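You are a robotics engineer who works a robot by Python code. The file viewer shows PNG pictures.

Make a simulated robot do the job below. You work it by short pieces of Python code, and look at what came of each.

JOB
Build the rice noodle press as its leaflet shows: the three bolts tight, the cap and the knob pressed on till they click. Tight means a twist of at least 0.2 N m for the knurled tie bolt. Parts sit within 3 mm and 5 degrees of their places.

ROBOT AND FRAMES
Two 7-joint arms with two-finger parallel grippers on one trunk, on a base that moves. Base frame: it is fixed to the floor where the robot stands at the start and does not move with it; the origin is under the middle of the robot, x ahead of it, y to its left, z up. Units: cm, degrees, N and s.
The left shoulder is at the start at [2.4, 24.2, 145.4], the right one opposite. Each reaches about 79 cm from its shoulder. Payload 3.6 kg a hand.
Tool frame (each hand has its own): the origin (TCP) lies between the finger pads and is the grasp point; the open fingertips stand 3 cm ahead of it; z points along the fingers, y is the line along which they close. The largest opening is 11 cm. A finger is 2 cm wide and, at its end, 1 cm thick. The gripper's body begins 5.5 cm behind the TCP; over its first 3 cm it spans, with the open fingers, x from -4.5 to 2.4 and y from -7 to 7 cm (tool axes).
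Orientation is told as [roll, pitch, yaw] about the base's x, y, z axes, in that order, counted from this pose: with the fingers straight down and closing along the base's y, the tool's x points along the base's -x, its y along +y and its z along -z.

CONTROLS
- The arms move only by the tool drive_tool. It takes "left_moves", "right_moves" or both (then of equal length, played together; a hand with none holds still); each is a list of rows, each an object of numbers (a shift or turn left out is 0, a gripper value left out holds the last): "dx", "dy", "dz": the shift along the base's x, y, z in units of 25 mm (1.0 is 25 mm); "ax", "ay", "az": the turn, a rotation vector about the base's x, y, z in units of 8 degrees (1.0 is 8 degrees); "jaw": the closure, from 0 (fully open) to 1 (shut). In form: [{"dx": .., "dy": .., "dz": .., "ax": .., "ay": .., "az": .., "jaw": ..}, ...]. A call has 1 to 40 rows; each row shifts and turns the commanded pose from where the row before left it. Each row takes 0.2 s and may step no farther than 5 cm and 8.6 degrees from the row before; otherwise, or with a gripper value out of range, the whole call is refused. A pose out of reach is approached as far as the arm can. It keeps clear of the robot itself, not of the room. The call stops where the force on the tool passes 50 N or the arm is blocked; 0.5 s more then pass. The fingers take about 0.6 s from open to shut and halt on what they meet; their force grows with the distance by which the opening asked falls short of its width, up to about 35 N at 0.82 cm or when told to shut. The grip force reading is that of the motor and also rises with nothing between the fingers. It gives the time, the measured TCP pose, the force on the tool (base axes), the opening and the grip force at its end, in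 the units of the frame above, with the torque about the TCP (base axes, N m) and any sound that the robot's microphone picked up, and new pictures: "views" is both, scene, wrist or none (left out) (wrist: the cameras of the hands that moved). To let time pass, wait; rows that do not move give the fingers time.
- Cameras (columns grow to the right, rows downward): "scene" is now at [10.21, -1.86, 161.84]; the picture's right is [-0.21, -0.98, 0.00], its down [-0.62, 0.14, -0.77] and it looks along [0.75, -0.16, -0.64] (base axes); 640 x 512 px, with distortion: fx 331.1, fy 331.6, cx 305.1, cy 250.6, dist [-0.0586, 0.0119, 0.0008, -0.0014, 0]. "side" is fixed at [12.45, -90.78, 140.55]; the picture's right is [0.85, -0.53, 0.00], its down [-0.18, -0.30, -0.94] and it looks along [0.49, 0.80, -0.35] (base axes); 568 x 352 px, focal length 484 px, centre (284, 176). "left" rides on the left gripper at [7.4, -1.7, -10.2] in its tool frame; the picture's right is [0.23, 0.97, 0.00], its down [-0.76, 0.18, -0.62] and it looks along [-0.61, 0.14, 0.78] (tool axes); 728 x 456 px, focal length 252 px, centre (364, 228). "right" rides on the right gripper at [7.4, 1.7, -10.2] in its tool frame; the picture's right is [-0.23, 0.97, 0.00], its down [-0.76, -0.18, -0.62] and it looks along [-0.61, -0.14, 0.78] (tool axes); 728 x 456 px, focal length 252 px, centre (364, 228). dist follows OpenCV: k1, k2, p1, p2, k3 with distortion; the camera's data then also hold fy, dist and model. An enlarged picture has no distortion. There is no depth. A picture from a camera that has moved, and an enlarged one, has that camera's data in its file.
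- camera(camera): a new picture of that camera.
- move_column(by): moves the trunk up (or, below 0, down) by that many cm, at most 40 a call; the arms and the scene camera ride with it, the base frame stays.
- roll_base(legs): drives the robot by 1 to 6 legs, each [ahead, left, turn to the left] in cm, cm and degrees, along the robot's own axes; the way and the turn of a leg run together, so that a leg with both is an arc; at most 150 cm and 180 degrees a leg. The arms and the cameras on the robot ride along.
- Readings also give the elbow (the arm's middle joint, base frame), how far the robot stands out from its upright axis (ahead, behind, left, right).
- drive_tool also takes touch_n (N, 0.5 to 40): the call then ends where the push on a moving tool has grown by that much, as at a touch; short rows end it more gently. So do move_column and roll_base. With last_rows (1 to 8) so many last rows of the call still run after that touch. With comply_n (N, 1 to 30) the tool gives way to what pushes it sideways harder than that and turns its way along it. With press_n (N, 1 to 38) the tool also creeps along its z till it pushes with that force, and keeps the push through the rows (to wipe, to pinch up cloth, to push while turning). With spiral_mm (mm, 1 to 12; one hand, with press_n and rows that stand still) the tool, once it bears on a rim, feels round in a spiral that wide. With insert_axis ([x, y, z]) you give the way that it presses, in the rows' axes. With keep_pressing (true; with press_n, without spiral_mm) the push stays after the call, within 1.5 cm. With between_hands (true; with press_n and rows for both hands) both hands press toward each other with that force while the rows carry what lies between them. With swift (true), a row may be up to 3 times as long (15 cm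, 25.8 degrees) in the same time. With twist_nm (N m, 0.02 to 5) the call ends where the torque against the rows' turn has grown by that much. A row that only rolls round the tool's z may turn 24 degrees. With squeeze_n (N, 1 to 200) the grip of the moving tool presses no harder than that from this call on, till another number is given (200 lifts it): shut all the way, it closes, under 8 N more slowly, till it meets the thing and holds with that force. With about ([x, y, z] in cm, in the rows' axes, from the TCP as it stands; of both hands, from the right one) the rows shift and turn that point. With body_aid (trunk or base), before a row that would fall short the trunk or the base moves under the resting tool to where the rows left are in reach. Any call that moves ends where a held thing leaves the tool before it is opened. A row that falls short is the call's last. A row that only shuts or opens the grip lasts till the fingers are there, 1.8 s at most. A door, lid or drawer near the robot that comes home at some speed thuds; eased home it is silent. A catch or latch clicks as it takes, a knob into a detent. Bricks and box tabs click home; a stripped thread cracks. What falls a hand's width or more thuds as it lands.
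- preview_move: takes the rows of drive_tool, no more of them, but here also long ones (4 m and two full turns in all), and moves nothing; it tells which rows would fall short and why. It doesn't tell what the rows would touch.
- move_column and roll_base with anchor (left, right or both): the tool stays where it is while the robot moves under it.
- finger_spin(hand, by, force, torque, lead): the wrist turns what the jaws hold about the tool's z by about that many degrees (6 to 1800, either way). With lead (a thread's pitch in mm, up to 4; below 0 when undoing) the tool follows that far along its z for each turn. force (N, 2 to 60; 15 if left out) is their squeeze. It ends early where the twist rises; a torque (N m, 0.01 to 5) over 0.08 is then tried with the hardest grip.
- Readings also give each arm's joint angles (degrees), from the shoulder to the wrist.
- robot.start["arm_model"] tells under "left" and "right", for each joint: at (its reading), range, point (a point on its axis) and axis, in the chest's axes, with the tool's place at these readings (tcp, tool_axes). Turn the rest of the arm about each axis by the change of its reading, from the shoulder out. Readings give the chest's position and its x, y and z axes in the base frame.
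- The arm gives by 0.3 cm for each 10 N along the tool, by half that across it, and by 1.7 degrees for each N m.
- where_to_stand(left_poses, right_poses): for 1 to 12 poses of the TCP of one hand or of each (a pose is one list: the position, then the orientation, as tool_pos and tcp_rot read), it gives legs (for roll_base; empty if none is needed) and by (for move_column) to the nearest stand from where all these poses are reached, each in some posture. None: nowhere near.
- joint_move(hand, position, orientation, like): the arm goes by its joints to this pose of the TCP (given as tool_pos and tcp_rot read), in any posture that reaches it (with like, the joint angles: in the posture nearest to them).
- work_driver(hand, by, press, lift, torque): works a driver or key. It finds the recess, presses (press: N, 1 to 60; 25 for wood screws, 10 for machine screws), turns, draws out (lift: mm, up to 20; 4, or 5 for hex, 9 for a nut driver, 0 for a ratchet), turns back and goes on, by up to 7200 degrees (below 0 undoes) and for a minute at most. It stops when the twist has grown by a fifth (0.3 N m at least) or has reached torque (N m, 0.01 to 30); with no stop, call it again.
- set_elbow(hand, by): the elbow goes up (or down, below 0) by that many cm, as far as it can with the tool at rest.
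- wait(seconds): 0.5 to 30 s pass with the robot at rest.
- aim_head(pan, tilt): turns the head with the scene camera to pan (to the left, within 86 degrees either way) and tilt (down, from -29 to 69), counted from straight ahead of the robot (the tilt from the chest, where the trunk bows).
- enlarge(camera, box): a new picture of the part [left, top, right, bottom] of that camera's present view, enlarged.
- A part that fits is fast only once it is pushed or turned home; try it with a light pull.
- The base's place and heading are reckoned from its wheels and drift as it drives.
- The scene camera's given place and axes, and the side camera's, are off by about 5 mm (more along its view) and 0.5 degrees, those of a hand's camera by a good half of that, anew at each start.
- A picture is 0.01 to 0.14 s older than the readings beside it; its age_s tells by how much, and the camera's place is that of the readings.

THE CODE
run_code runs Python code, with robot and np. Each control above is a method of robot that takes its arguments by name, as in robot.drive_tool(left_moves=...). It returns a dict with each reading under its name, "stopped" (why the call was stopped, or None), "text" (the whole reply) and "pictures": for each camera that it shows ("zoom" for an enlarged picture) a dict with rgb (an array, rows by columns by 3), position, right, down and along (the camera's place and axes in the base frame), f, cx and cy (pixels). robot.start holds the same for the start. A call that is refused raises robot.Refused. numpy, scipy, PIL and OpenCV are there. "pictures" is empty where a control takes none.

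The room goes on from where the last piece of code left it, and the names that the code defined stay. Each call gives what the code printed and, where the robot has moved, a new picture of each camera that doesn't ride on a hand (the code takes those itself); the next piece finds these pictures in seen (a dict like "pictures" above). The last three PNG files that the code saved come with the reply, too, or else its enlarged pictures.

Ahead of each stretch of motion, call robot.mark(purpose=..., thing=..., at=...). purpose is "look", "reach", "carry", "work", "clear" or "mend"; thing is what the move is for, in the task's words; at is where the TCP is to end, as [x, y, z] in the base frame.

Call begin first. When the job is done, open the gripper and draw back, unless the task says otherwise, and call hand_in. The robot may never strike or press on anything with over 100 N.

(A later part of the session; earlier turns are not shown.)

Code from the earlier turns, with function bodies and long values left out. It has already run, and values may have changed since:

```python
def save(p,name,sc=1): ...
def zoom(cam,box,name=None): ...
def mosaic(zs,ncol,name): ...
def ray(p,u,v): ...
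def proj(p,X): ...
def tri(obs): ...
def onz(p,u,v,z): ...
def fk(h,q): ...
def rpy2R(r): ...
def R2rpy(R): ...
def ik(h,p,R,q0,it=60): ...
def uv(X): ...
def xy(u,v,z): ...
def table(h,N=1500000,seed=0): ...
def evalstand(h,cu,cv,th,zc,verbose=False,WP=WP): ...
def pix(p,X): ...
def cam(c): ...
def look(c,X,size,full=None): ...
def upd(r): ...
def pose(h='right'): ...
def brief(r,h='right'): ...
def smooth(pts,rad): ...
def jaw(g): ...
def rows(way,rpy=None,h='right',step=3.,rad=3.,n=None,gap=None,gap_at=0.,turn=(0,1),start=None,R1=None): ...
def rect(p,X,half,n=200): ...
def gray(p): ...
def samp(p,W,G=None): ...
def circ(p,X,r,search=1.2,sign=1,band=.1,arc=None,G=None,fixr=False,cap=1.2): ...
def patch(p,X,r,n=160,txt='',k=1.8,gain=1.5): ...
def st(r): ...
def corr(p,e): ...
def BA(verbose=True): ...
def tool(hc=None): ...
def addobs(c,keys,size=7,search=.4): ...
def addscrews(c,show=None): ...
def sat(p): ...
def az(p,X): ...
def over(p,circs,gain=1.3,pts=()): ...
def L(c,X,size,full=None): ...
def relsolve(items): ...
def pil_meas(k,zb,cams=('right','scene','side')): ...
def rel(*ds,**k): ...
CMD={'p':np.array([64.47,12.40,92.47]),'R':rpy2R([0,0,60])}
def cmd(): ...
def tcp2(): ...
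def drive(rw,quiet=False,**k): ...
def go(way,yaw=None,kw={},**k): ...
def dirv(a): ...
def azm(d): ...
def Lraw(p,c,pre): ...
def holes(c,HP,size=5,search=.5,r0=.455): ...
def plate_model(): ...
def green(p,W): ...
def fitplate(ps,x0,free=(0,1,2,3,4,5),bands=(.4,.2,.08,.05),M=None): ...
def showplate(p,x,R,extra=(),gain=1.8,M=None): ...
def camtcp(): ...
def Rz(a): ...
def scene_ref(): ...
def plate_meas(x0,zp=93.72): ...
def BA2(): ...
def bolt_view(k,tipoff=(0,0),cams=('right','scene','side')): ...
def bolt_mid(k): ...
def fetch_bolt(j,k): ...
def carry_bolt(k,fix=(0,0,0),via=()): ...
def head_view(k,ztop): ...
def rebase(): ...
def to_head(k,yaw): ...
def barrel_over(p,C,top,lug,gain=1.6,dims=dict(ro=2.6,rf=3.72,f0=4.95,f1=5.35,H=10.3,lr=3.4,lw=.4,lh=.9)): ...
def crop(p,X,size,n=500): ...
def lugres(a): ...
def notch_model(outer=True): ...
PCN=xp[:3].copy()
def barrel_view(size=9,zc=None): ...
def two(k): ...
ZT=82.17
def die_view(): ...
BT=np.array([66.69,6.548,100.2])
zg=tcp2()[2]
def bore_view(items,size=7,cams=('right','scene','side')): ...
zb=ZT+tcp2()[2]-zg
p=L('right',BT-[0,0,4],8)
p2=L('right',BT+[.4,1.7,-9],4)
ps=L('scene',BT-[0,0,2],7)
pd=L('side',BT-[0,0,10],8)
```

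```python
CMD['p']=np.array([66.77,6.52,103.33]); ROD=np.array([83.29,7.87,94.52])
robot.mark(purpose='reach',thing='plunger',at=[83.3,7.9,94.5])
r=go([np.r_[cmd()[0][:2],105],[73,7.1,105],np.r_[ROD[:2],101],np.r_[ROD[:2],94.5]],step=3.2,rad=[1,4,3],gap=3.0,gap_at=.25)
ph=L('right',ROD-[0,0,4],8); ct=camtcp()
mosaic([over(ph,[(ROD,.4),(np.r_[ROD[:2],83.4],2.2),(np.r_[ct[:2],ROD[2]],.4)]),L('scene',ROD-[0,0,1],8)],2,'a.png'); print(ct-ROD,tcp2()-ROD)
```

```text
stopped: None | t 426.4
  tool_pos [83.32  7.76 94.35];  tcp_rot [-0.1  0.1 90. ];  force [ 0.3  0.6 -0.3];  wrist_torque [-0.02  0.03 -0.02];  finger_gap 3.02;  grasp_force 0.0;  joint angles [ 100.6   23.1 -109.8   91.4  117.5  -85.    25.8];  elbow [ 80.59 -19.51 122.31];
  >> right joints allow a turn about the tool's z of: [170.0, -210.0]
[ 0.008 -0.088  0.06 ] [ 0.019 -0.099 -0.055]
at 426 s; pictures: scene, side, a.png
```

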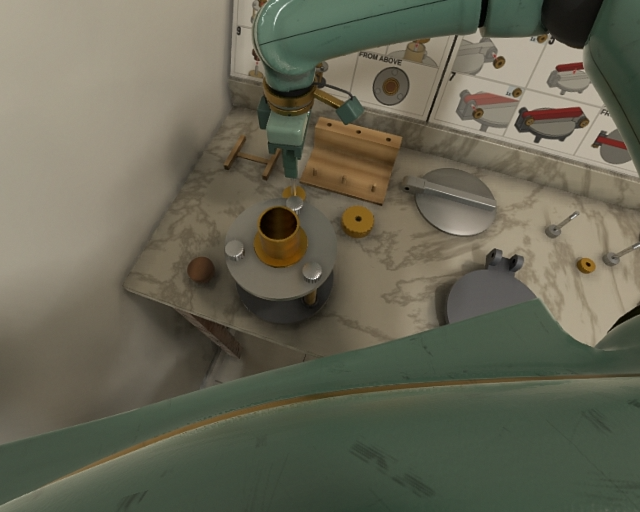

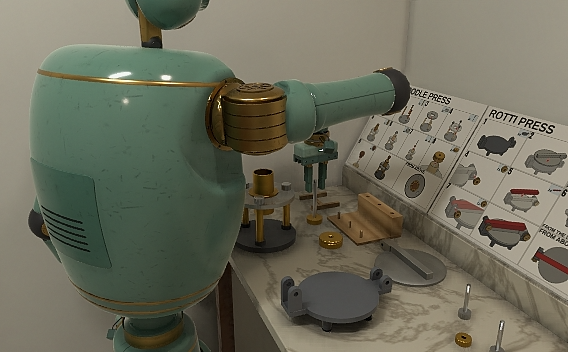

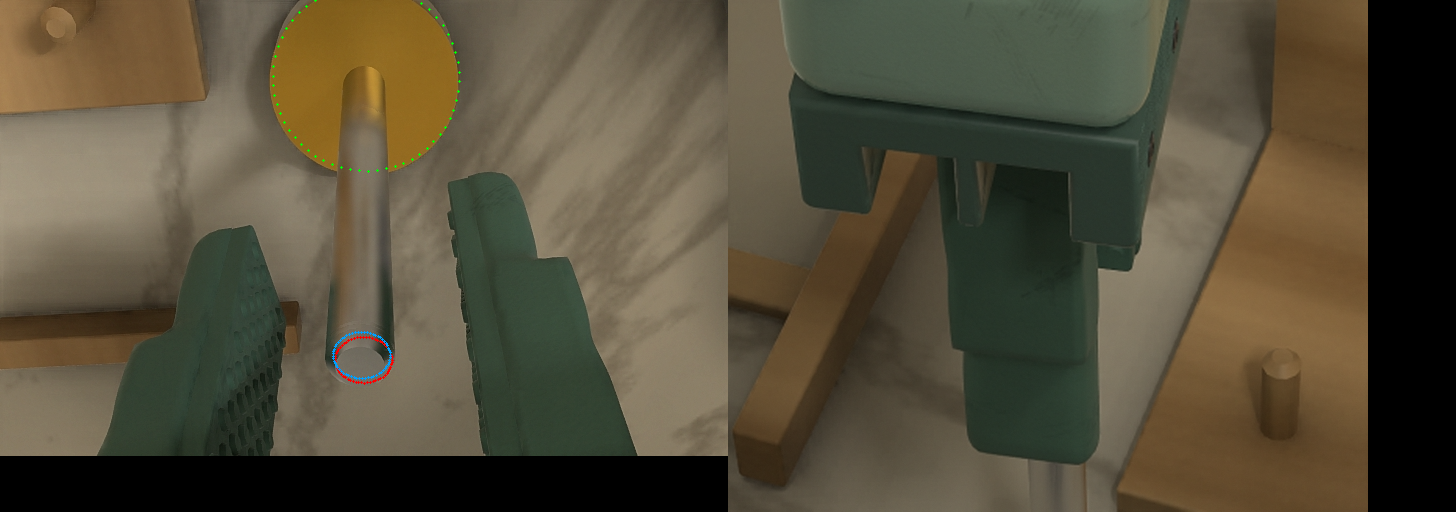

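```python
drive([dict(jaw=jaw(1.6)),dict(jaw=1.0)],squeeze_n=30); zg=tcp2()[2]
robot.mark(purpose='carry',thing='plunger',at=[66.7,6.55,104.2])
r=go([cmd()[0]+[0,0,20.2],np.r_[BT[:2],zg+20.2],np.r_[BT[:2],zg+100.8-ZT]],step=3.5,rad=[7,1.4])
zb=ZT+tcp2()[2]-zg; print(zb); bv=bore_view([(zb+.05,2.2),(zb+1.2,2.2)])
```

```text
stopped: None | t 427.4
  tool_pos [83.34  7.73 94.35];  tcp_rot [ 0.  0. 90.];  force [0.3 0.8 1.1];  wrist_torque [0.05 0.05 0.03];  finger_gap 0.96;  grasp_force 28.8;  joint angles [ 100.5   23.2 -109.7   91.3  117.6  -85.    25.6];  elbow [ 80.59 -19.51 122.31];
  >> right joints allow a turn about the tool's z of: [170.0, -210.0]
stopped: None | t 430.5
  tool_pos [ 66.43   6.43 113.06];  tcp_rot [ 0.   0.1 90. ];  force [ 0.7  0.1 -3. ];  wrist_torque [-0.02  0.    0.02];  finger_gap 0.95;  grasp_force 28.8;  joint angles [ 131.1   20.5 -102.9  119.3  145.1  -90.    51.9];  elbow [ 76.13 -20.11 138.19];
  >> right joints allow a turn about the tool's z of: [150.0, -270.0]
100.83855005278843
right (array([ 66.735,   6.578, 100.26 ]), 2.36, 0.000224156289801547)
scene (array([ 66.69 ,   6.548, 100.2  ]), 2.3, 0)
side (array([ 66.69 ,   6.548, 100.2  ]), 2.3, 0)
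at 430 s; pictures: scene, side, a.png
```

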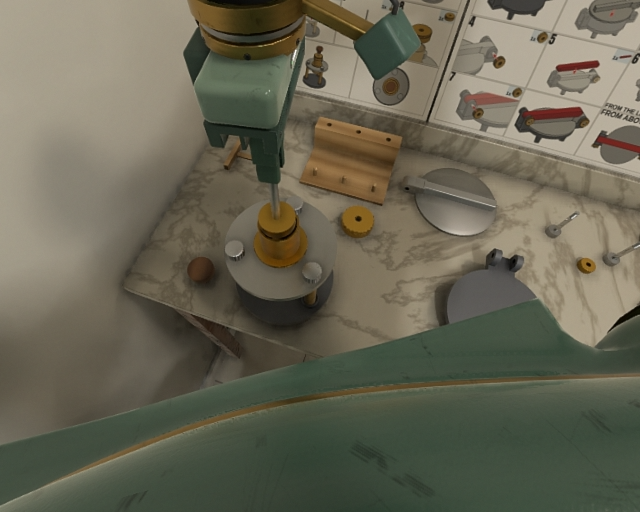

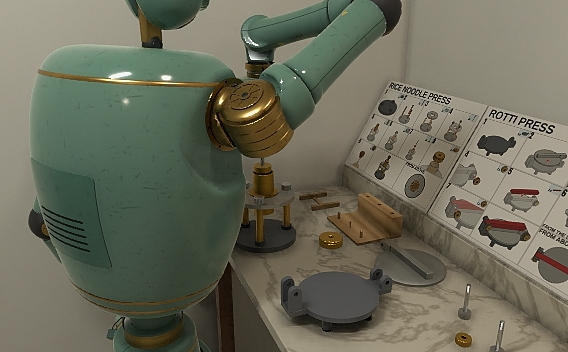

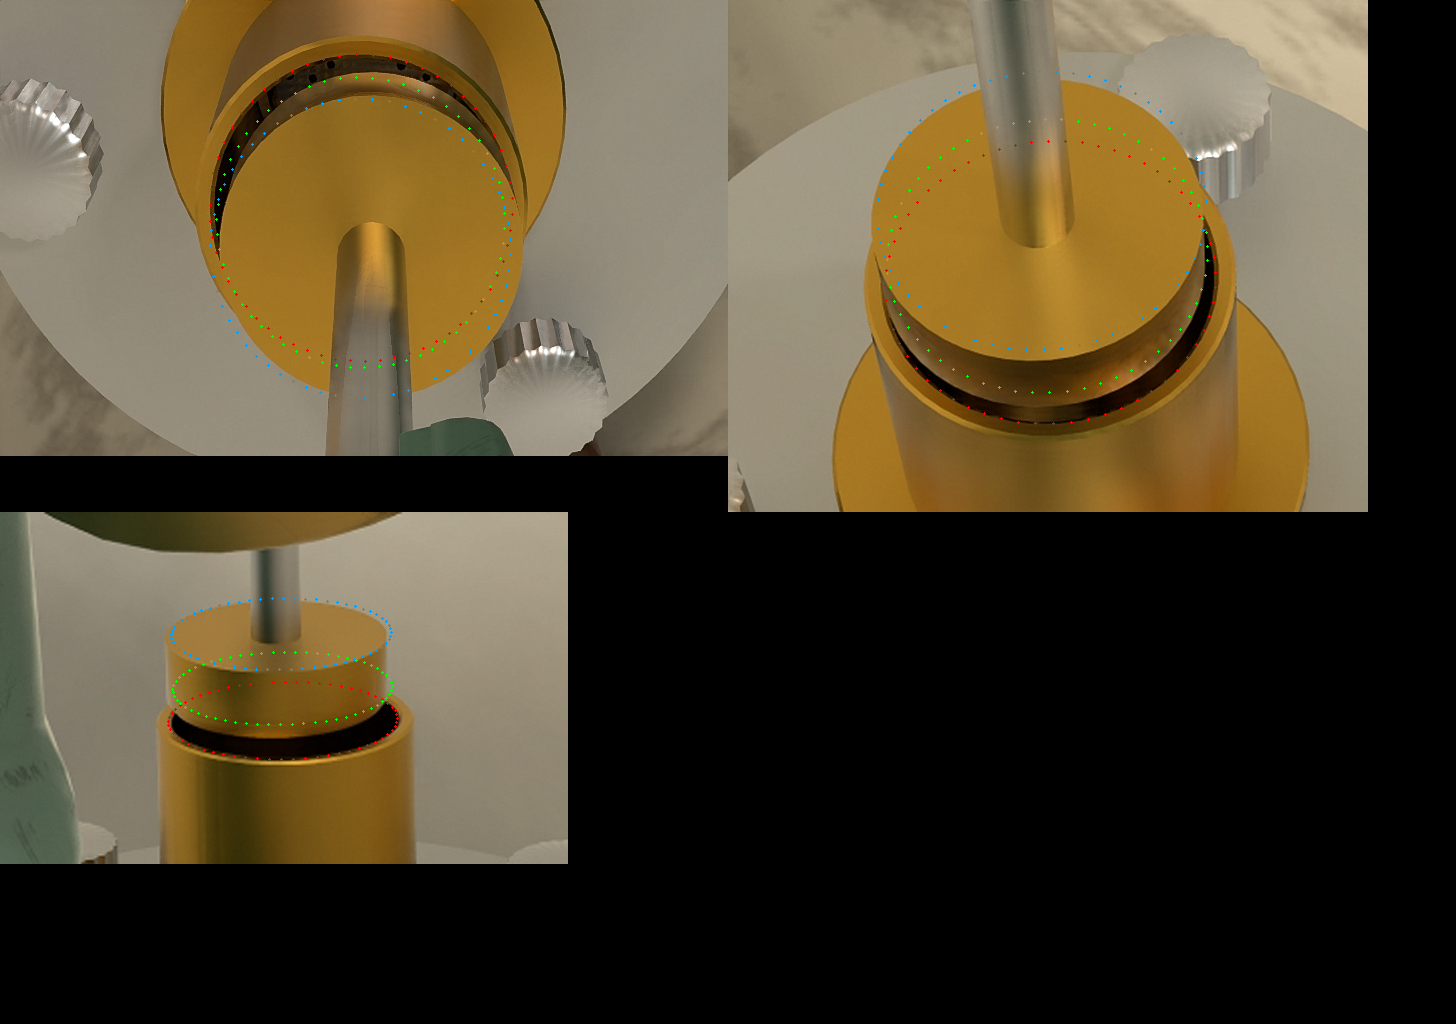

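```python
r=drive(rel([.13,0,-.2],[0,0,-.3],[0,0,-.3],[0,0,-.4],*[[0,0,-.5]]*14,[0,0,-.35],[0,0,-.3],[0,0,-.2],[0,0,-.2],[0,0,-.2],[0,0,-.15]),touch_n=6)
zb=ZT+tcp2()[2]-zg; print(zb); bv=bore_view([(zb+12.35,.4)])
```

```text
stopped: stopped in row 22 (right hand): the force on the tool changed by as much as was asked; the commanded pose now lies on the row's line, as far along as the tool got | t 435.4
  tool_pos [ 66.63   6.65 104.19];  tcp_rot [-0.1  0.  90. ];  force [ 0.  -0.5 -2.4];  wrist_torque [ 0.02 -0.01  0.  ];  finger_gap 0.95;  grasp_force 28.1;  joint angles [ 120.6   18.6 -109.2  122.7  127.1  -81.9   55.2];  elbow [ 78.71 -18.08 132.73];
  >> right joints allow a turn about the tool's z of: [170.0, -280.0]
  >> stopped in row 22 (right hand): the force on the tool changed by as much as was asked; the commanded pose now lies on the row's line, as far along as the tool got
  cmd [ 66.764   6.519 103.482] -> meas [ 66.714   6.57  104.206]
91.93649129685326
right (array([ 66.797,   6.589, 100.26 ]), 2.36, 0.0003770968178338219)
scene (array([ 66.69 ,   6.548, 100.2  ]), 2.3, 0)
side (array([ 66.69 ,   6.548, 100.2  ]), 2.3, 0)
at 435 s; pictures: scene, side, a.png
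```

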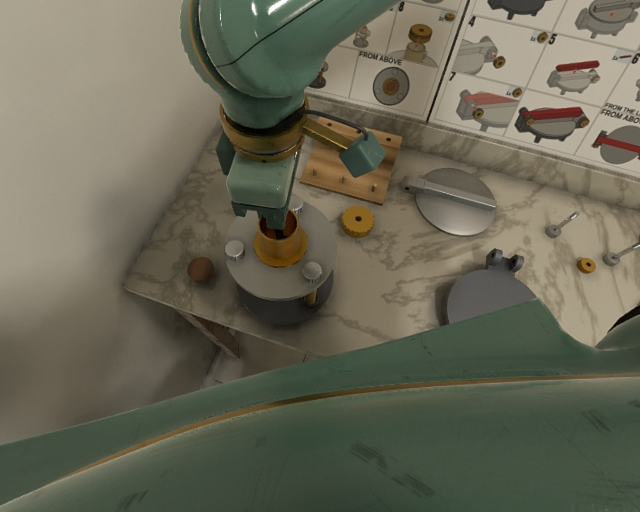

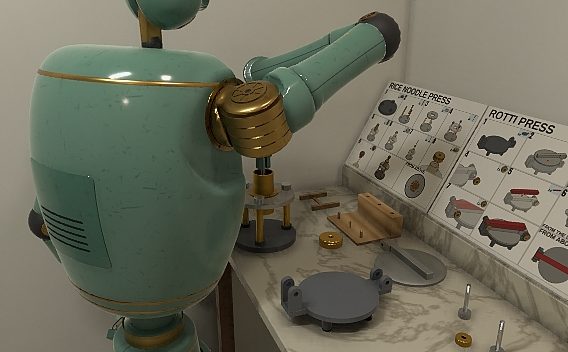

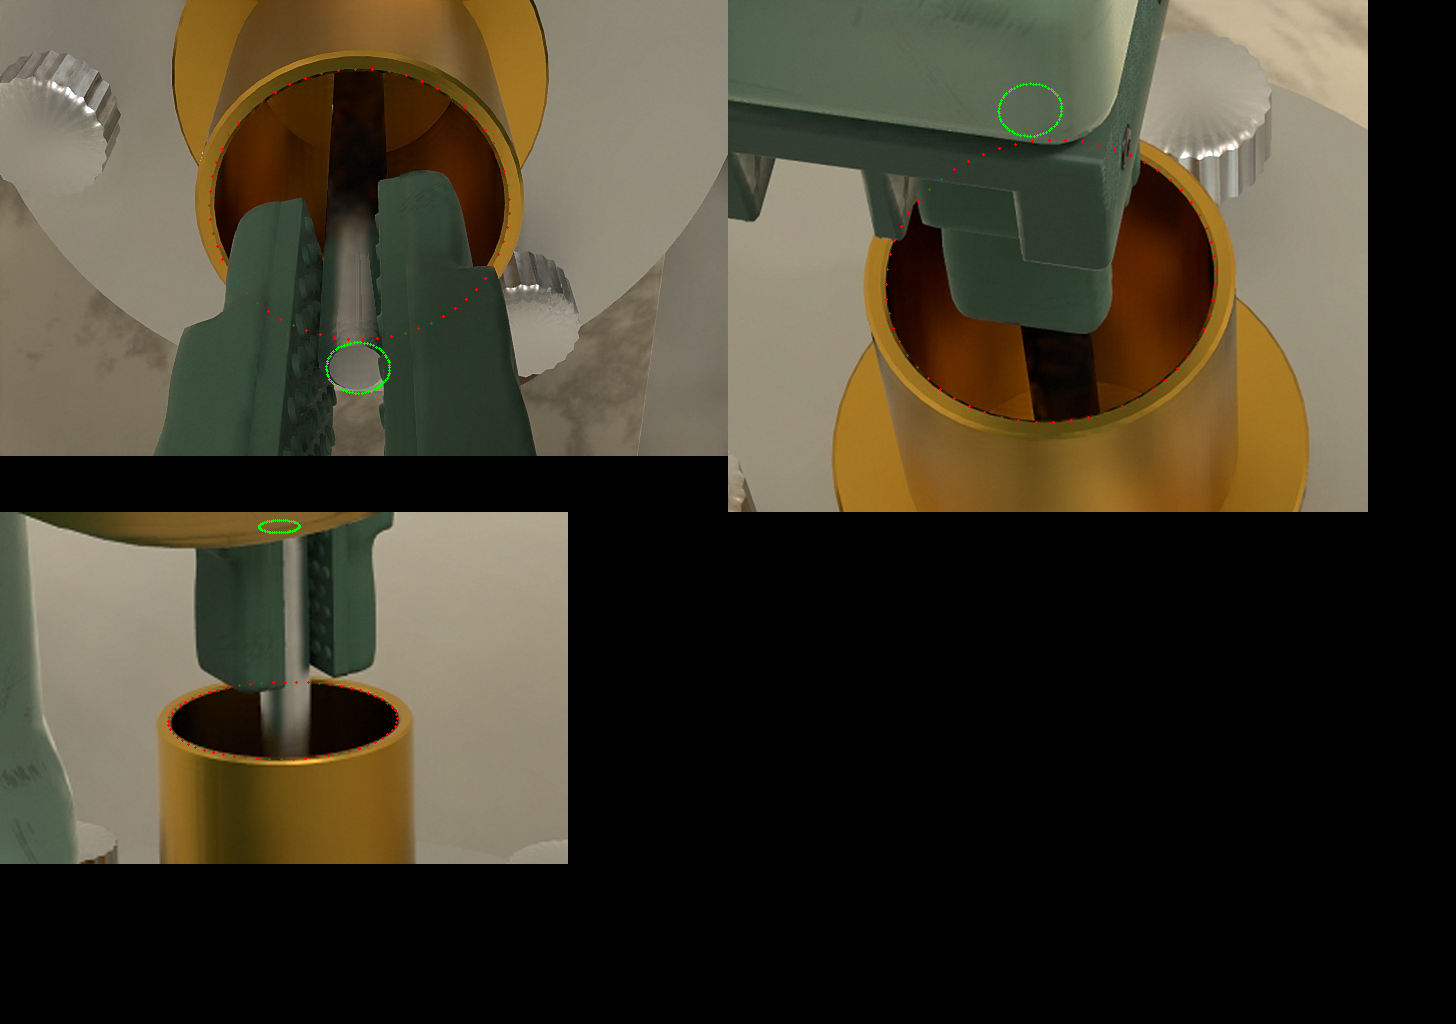

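```python
robot.mark(purpose='clear',thing='plunger',at=[66.7,6.55,109])
drive([dict(jaw=jaw(3.2))],quiet=True)
CMD['p']=np.array([66.74,6.54,104.2]); CAP=np.array([79.53,-4.66,84.06])
robot.mark(purpose='reach',thing='cap',at=[79.5,-4.7,85.5])
r=go([np.r_[cmd()[0][:2],109],[73,1,108.5],np.r_[CAP[:2],101],np.r_[CAP[:2],85.55]],yaw=140,step=3.8,rad=[1.2,4,5],turn=(.15,.75),gap=7.5,gap_at=.15)
RT=np.r_[BT[:2],104.25]
ph=L('right',CAP,10); ct=camtcp(); ps=L('scene',RT-[0,0,2],7); pd=L('side',RT-[0,0,2],7)
mosaic([over(ph,[(CAP,2.98),(CAP,.56),(np.r_[ct[:2],CAP[2]],2.98)]),L('side',CAP,8)]+[over(p_,[(RT,.35),(BT,2.3)]) for p_ in (ps,pd)],2,'a.png'); print(ct-CAP,tcp2()-CAP)
```

```text
stopped: None | t 439.0
  tool_pos [79.47 -4.53 85.58];  tcp_rot [  0.1  -0.1 139.9];  force [-1.  -0.8 -0.1];  wrist_torque [-0.02  0.02  0.01];  finger_gap 7.51;  grasp_force 0.1;  joint angles [  83.9   44.3 -106.4  110.7   95.3  -83.   -21.2];  elbow [ 79.15 -31.27 115.16];
  >> right joints allow a turn about the tool's z of: [190.0, -150.0]
[-0.06  -0.005  1.7  ] [-0.06   0.062  1.61 ]
at 439 s; pictures: scene, side, a.png
```

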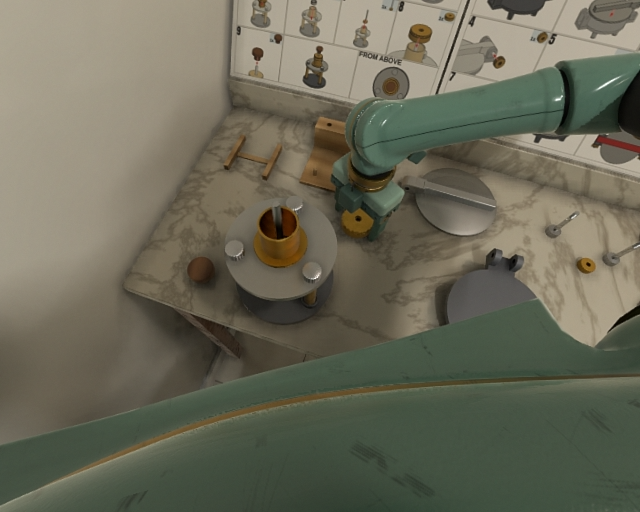

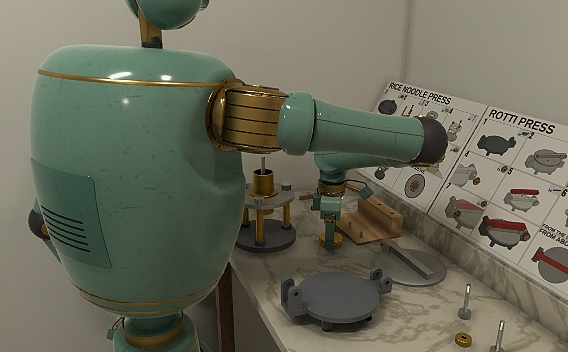

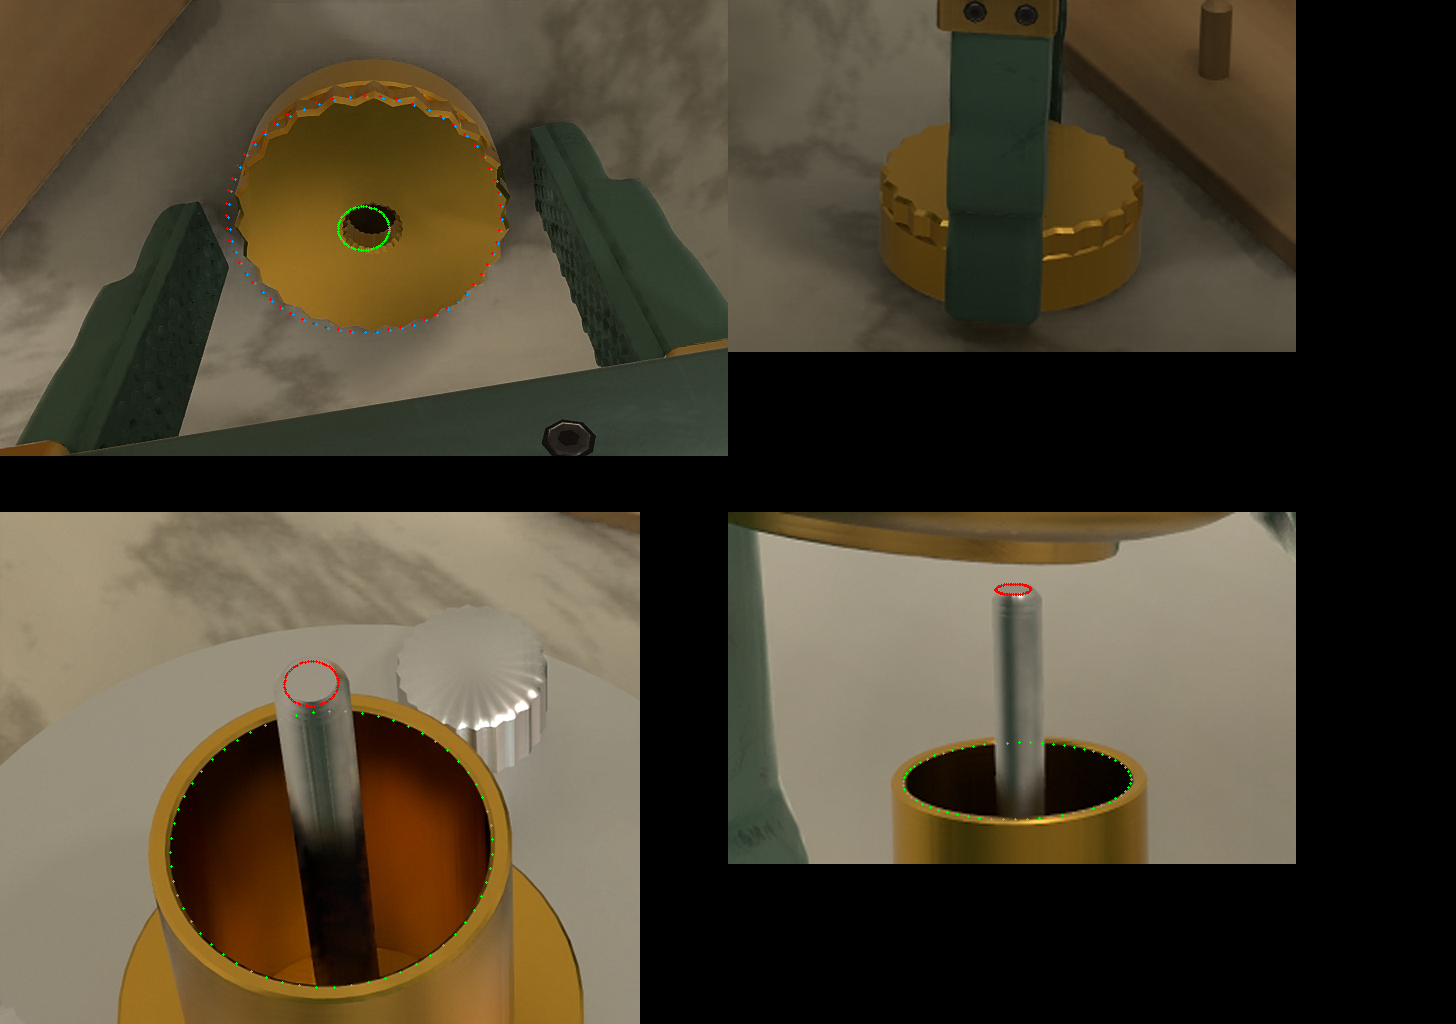

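```python
RT=np.array([66.76,6.535,104.22]); BT=np.array([66.7,6.548,100.2])
drive(rel([-.05,-.15,-.12],jaw=jaw(6.6))+[dict(),dict(jaw=1.0)],squeeze_n=200); zg=tcp2()[2]; print(zg)
robot.mark(purpose='carry',thing='cap',at=[66.7,6.55,102.5])
r=go([cmd()[0]+[0,0,23.5],np.r_[RT[:2],zg+23.5],np.r_[66.73,6.54,zg+103.7-ZT]],yaw=90,step=3.6,rad=[8,1.2],turn=(.15,.85))
def cap_view():
    zb=ZT+tcp2()[2]-zg; ims=[]; print('cap bottom',zb)
    for c in ('right','scene','side'):
        p=L(c,np.r_[BT[:2],(zb+100.2)/2+.5],9); a=az(p,BT); C=BT.copy()
        if c=='right':
            h=circ(p,np.r_[PCN[:2],95.12],2.58,search=.3,arc=[(a-60,a+60)],fixr=True,band=.08,sign=0); print(h); C[:2]+=h[0][:2]-BT[:2]
        ims.append(over(p,[(np.r_[C[:2],100.2],2.58),(np.r_[C[:2],zb+.03],2.97),(np.r_[C[:2],zb+1.9],.66),(np.r_[C[:2],zb+1.9],2.85)],1.4))
    mosaic(ims,2,'a.png')
cap_view()
```

```text
stopped: None | t 440.3
  tool_pos [79.58 -4.69 85.5 ];  tcp_rot [  0.1  -0.2 140.3];  force [-0.4  0.3  0.7];  wrist_torque [-0.03 -0.01  0.01];  finger_gap 5.89;  grasp_force 34.9;  joint angles [  83.8   44.6 -106.5  111.    95.1  -82.9  -21.5];  elbow [ 79.32 -31.48 115.24];
  >> right joints allow a turn about the tool's z of: [190.0, -150.0]
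85.53147072880367
stopped: None | t 443.4
  tool_pos [ 66.79   6.64 107.22];  tcp_rot [ 0.  -0.3 90.3];  force [ 0.   0.5 -2. ];  wrist_torque [-0.03 -0.02 -0.02];  finger_gap 5.89;  grasp_force 35.0;  joint angles [ 123.1   19.8 -106.1  122.   132.9  -85.3   54.3];  elbow [ 77.91 -19.01 134.3 ];
  >> right joints allow a turn about the tool's z of: [160.0, -280.0]
cap bottom 103.82797224691072
(array([66.731,  6.512, 95.12 ]), 2.58, 0.005261163360392729)
at 443 s; pictures: scene, side, a.png
```

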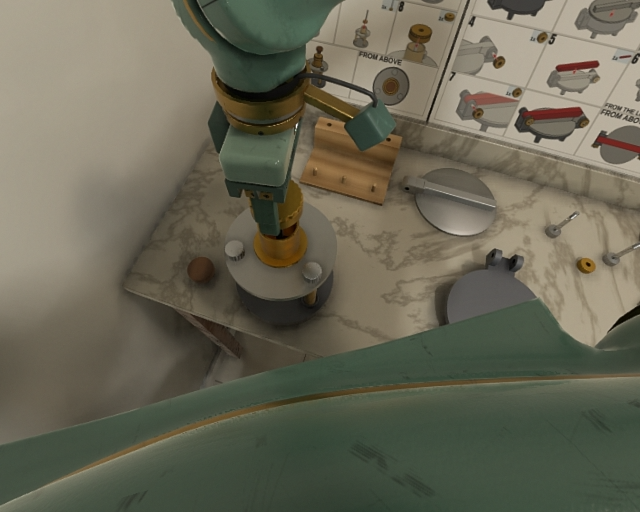

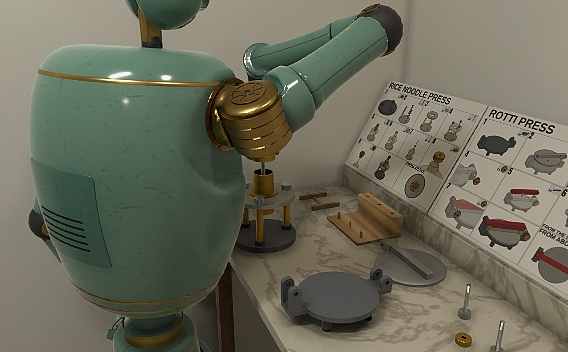

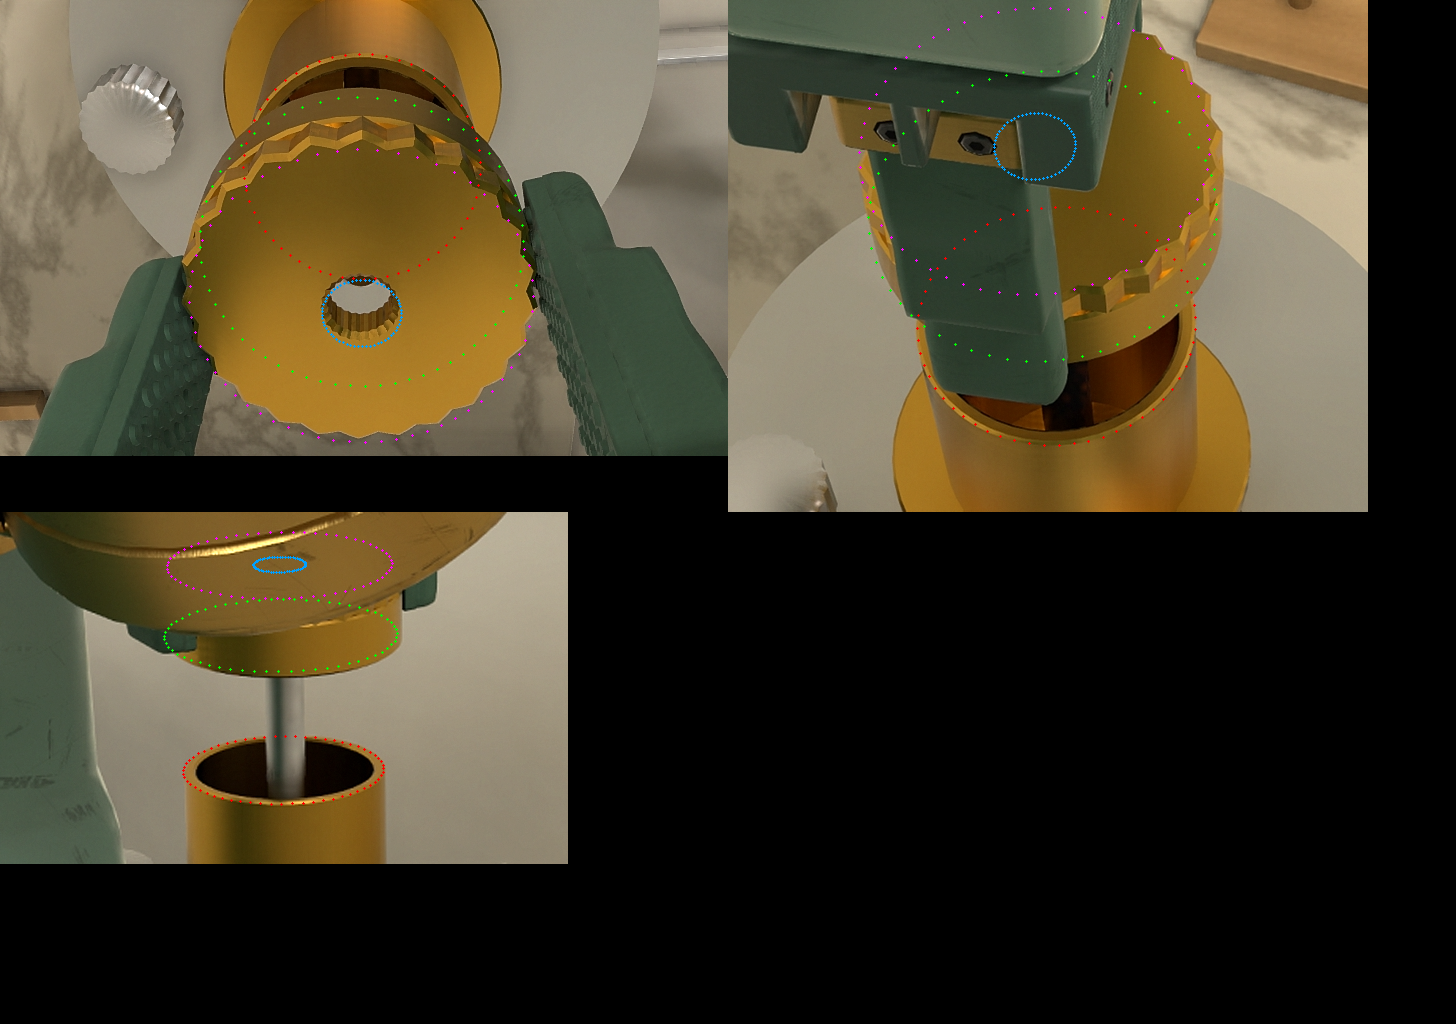

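```python
zg+=.12
r=drive(rel([0,.04,-.35],[0,0,-.3],[0,0,-.3],[0,0,-.4],[0,0,-.5],[0,0,-.5],[0,0,-.45],[0,0,-.35]),touch_n=5)
cap_view()
```

```text
stopped: None | t 445.5
  tool_pos [ 66.74   6.49 103.79];  tcp_rot [ 0.  -0.3 90.4];  force [ 0.5 -0.4 -2.2];  wrist_torque [0.01 0.02 0.02];  finger_gap 5.89;  grasp_force 35.7;  joint angles [ 119.1   18.9 -108.6  122.8  126.2  -82.6   55.6];  elbow [ 79.2  -17.99 131.9 ];
  >> right joints allow a turn about the tool's z of: [170.0, -270.0]
cap bottom 100.30797224691071
(array([66.689,  6.606, 95.12 ]), 2.58, 0.004996369310986459)
at 445 s; pictures: scene, side, a.png
```

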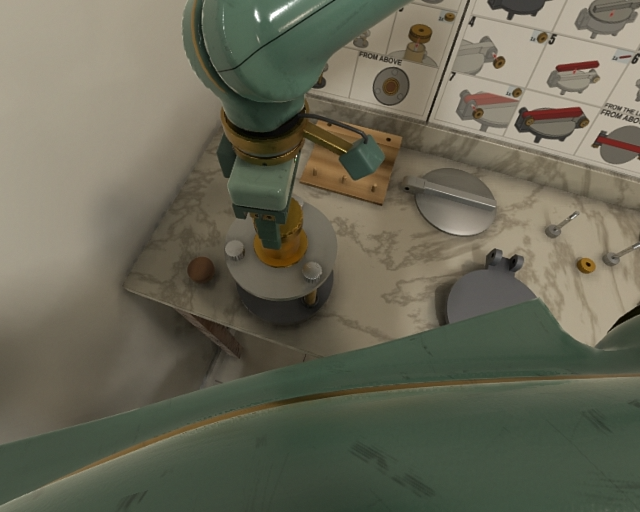

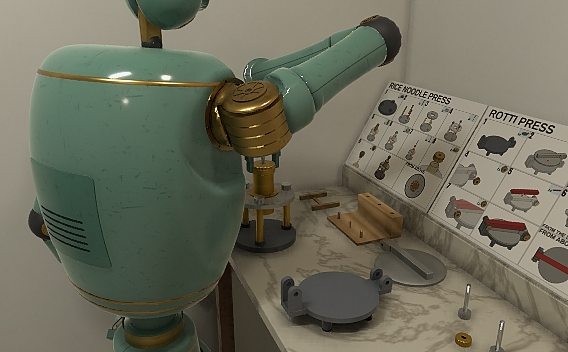

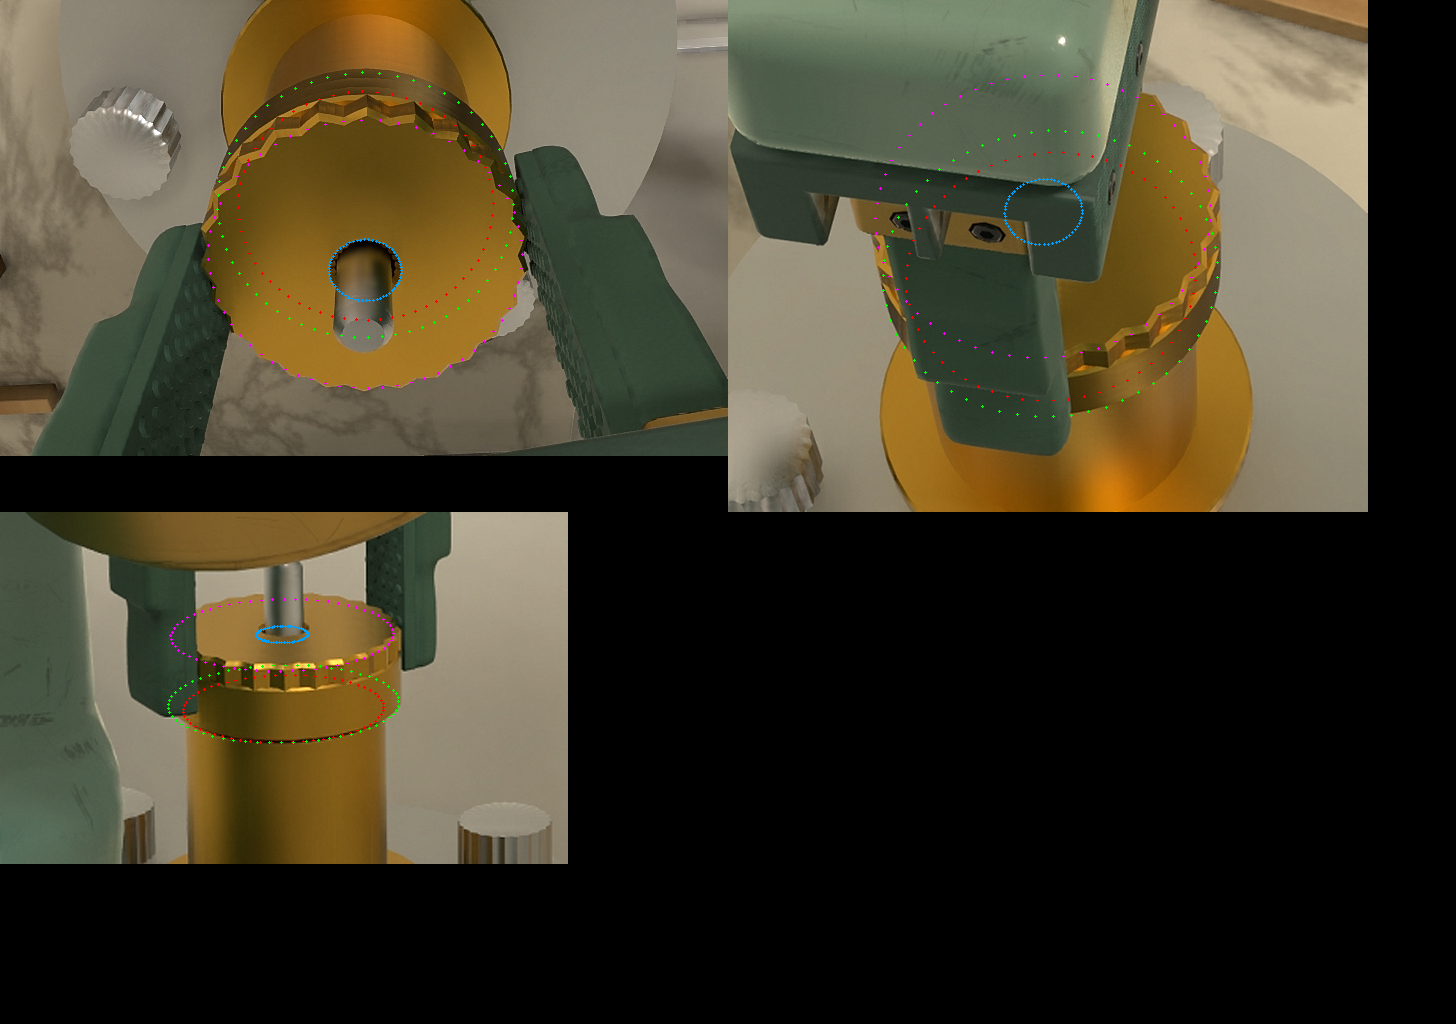

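```python
r=drive(rel([0,.015,-.15],*[[0,0,-.18]]*8),touch_n=8)
cap_view()
```

```text
stopped: None | t 447.5
  tool_pos [ 66.7    6.59 102.56];  tcp_rot [-0.1 -0.3 90.4];  force [0.4 0.4 5.9];  wrist_torque [-0.03 -0.06  0.  ];  finger_gap 5.89;  grasp_force 34.7;  joint angles [ 117.5   18.5 -109.6  122.6  123.7  -81.8   56. ];  elbow [ 78.91 -17.8  131.45];
  >> right joints allow a turn about the tool's z of: [170.0, -270.0]
cap bottom 99.1444635233216
(array([66.653,  6.586, 95.12 ]), 2.58, 0.0061860738927785874)
at 448 s; pictures: scene, side, a.png
```

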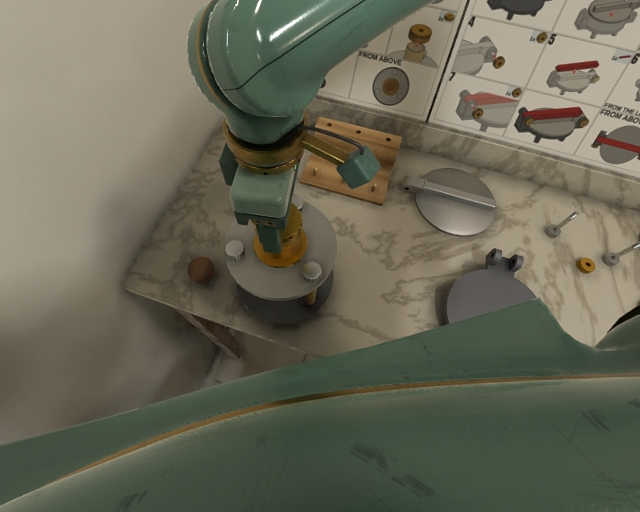

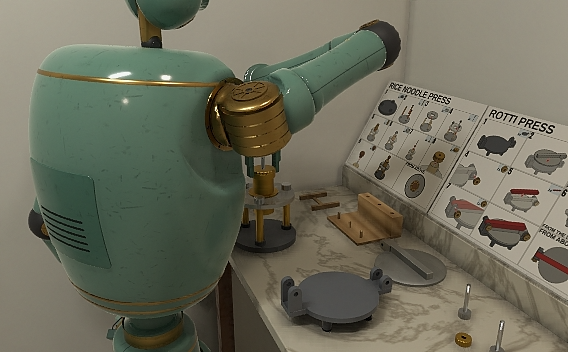

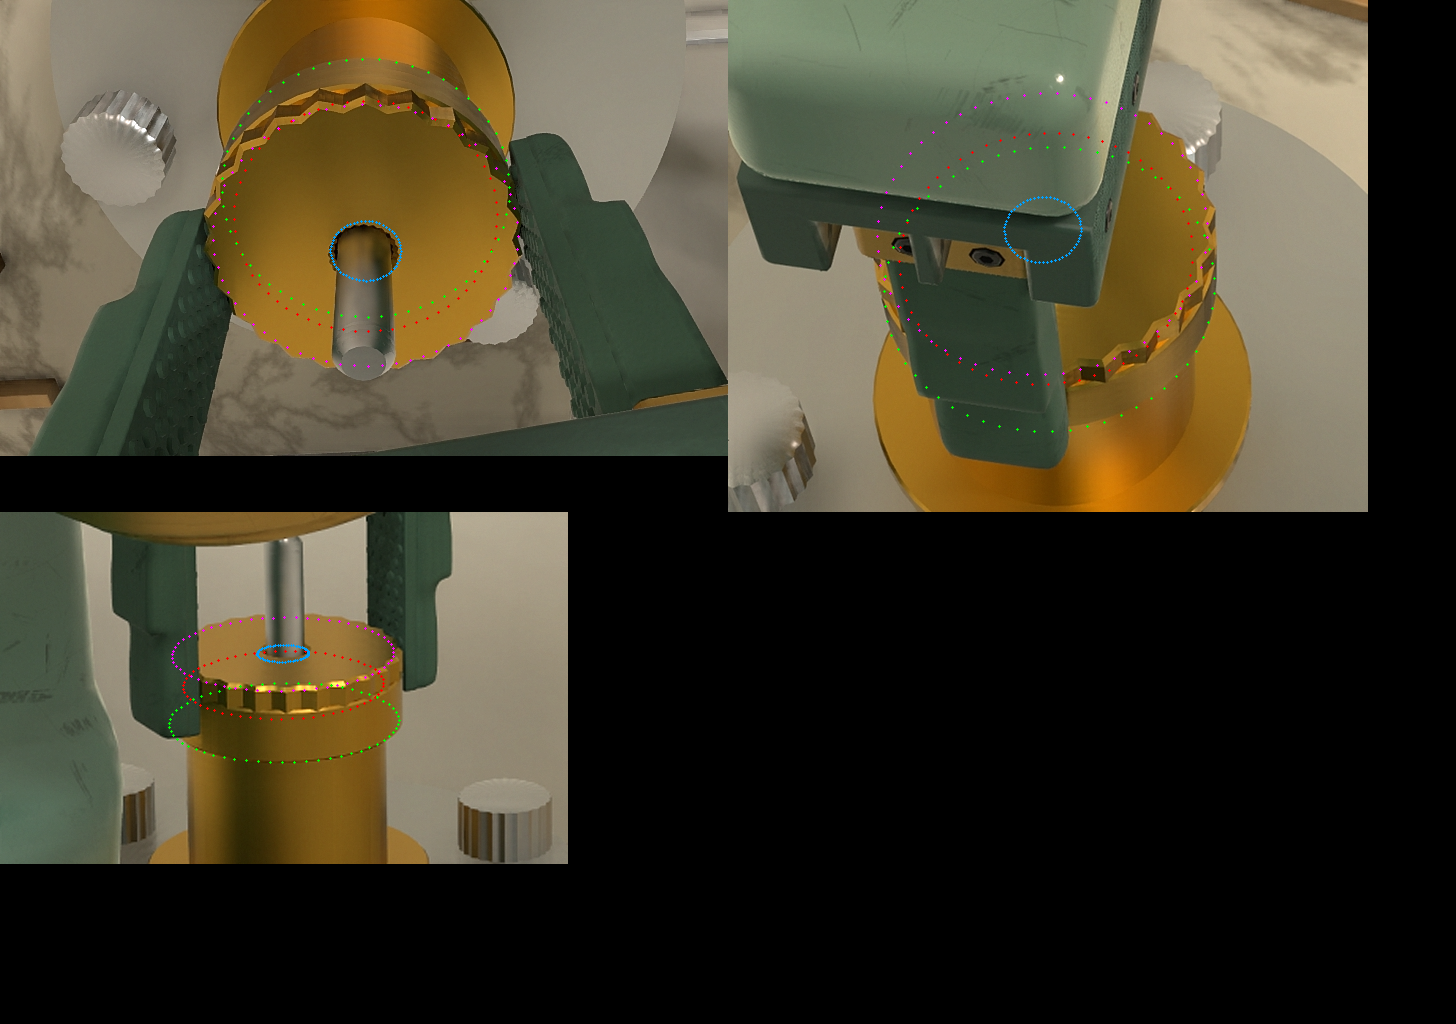

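```python
robot.mark(purpose='work',thing='cap',at=[66.7,6.55,102.4])
r=drive(rel(*[[0,0,-.09]]*7)+[dict()],touch_n=26); print([k for k in r if not k.startswith(('left','right'))]); print(r.get('sound'))
cap_view()
```

```text
stopped: None | t 449.3
  tool_pos [ 66.8    6.63 102.47];  tcp_rot [-0.2 -0.3 90.4];  force [ 2.6 -2.9 22.7];  wrist_torque [-0.07 -0.02  0.02];  finger_gap 5.89;  grasp_force 34.9;  joint angles [ 117.3   18.3 -109.7  122.6  123.2  -81.6   56.2];  elbow [ 78.97 -17.62 131.37];
  >> right joints allow a turn about the tool's z of: [170.0, -270.0]
  >> heard: snap
  cmd [ 66.73    6.582 101.682] -> meas [ 66.732   6.558 102.517]
['stopped', 'text', 'time_s', 'trunk travel left (down, up)', 'robot x, y, heading', 'stands out', 'chest position', 'chest axes', 'head pan, tilt', 'heard', 'pictures']
None
cap bottom 99.03597033046137
(array([66.708,  6.512, 95.12 ]), 2.58, 0.009591671663260692)
at 449 s; pictures: scene, side, a.png
```

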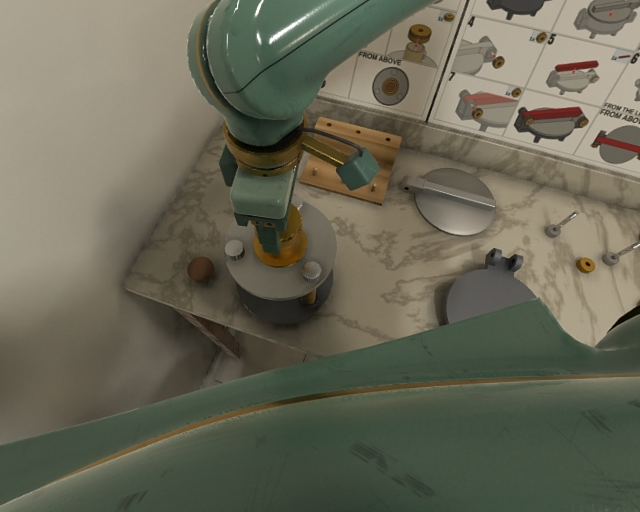

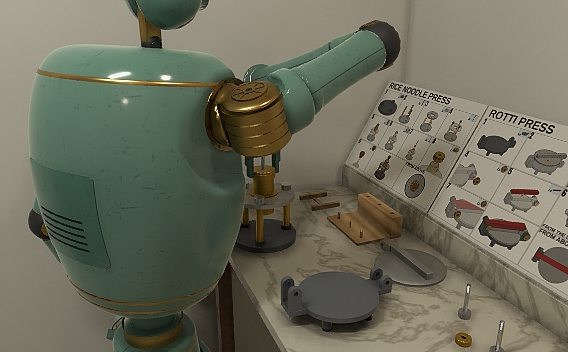

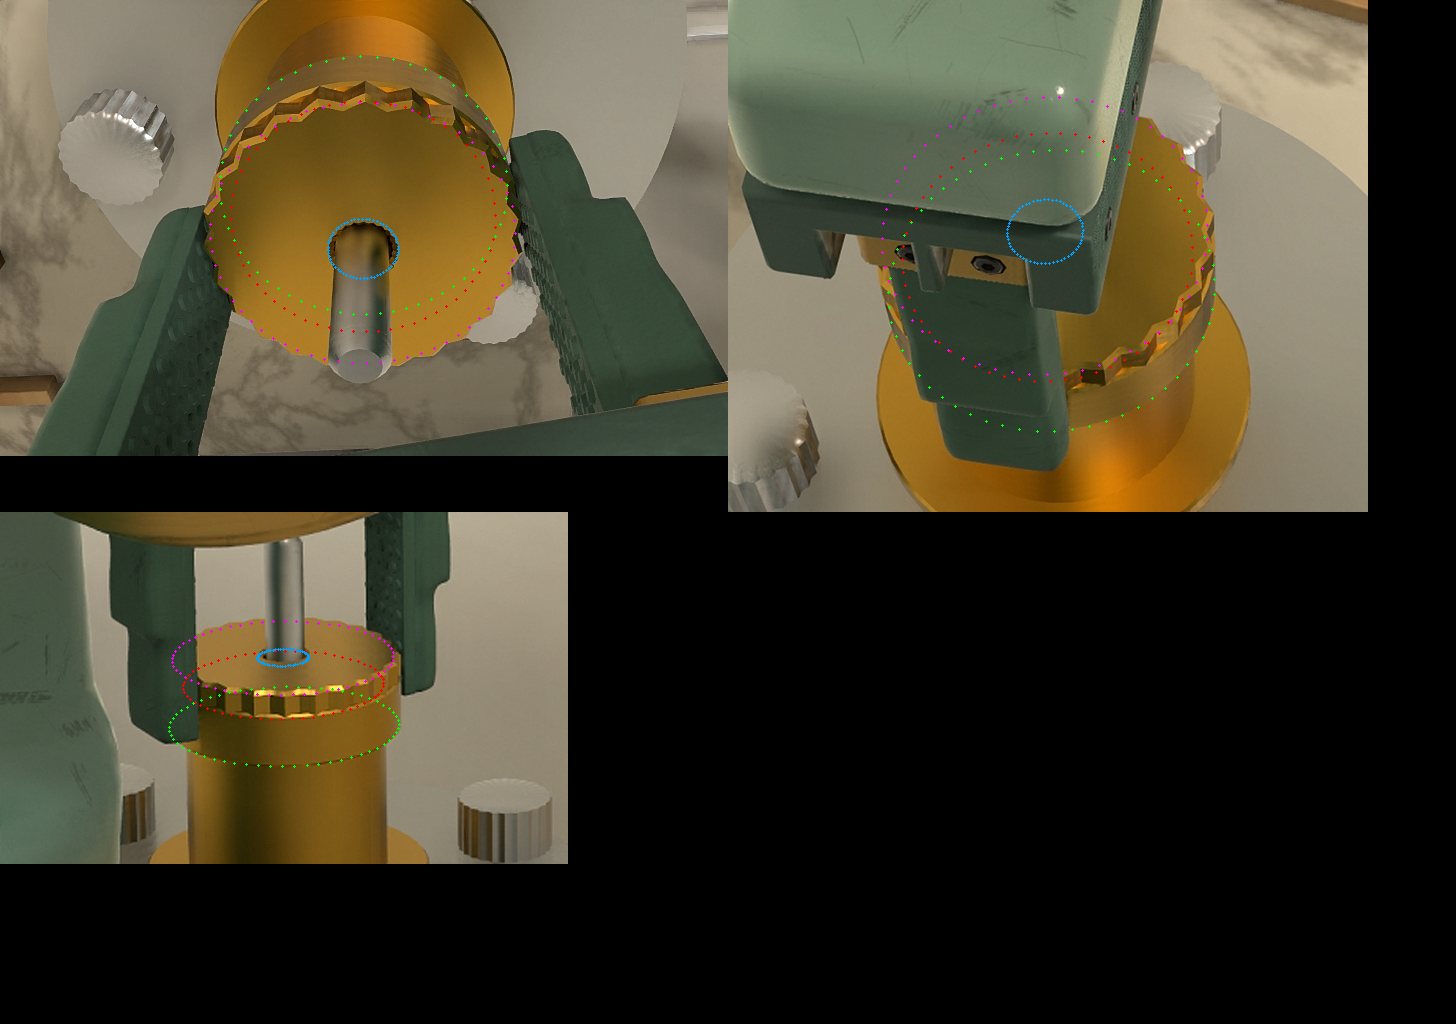

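```python
CMD['p']=np.array([66.73,6.58,101.68])
r=drive(rel([0,0,.4],[0,0,.35],[0,0,.2],[0,0,.1])+[dict()]*3); print(tcp2(),cmd()[0])
save(L('side',np.r_[BT[:2],98],9),'a.png',1.5)
```

```text
stopped: None | t 450.8
  tool_pos [ 66.77   6.64 102.49];  tcp_rot [ 0.1  0.  90.3];  force [-0.2 -0.1 -8.2];  wrist_torque [ 0.02 -0.02 -0.01];  finger_gap 5.89;  grasp_force 34.6;  joint angles [ 117.5   18.4 -109.7  122.8  123.6  -81.6   56.1];  elbow [ 79.08 -17.7  131.38];
  >> right joints allow a turn about the tool's z of: [170.0, -270.0]
[ 66.752   6.579 102.519] [ 66.737   6.58  102.667]
at 451 s; pictures: scene, side, a.png
```

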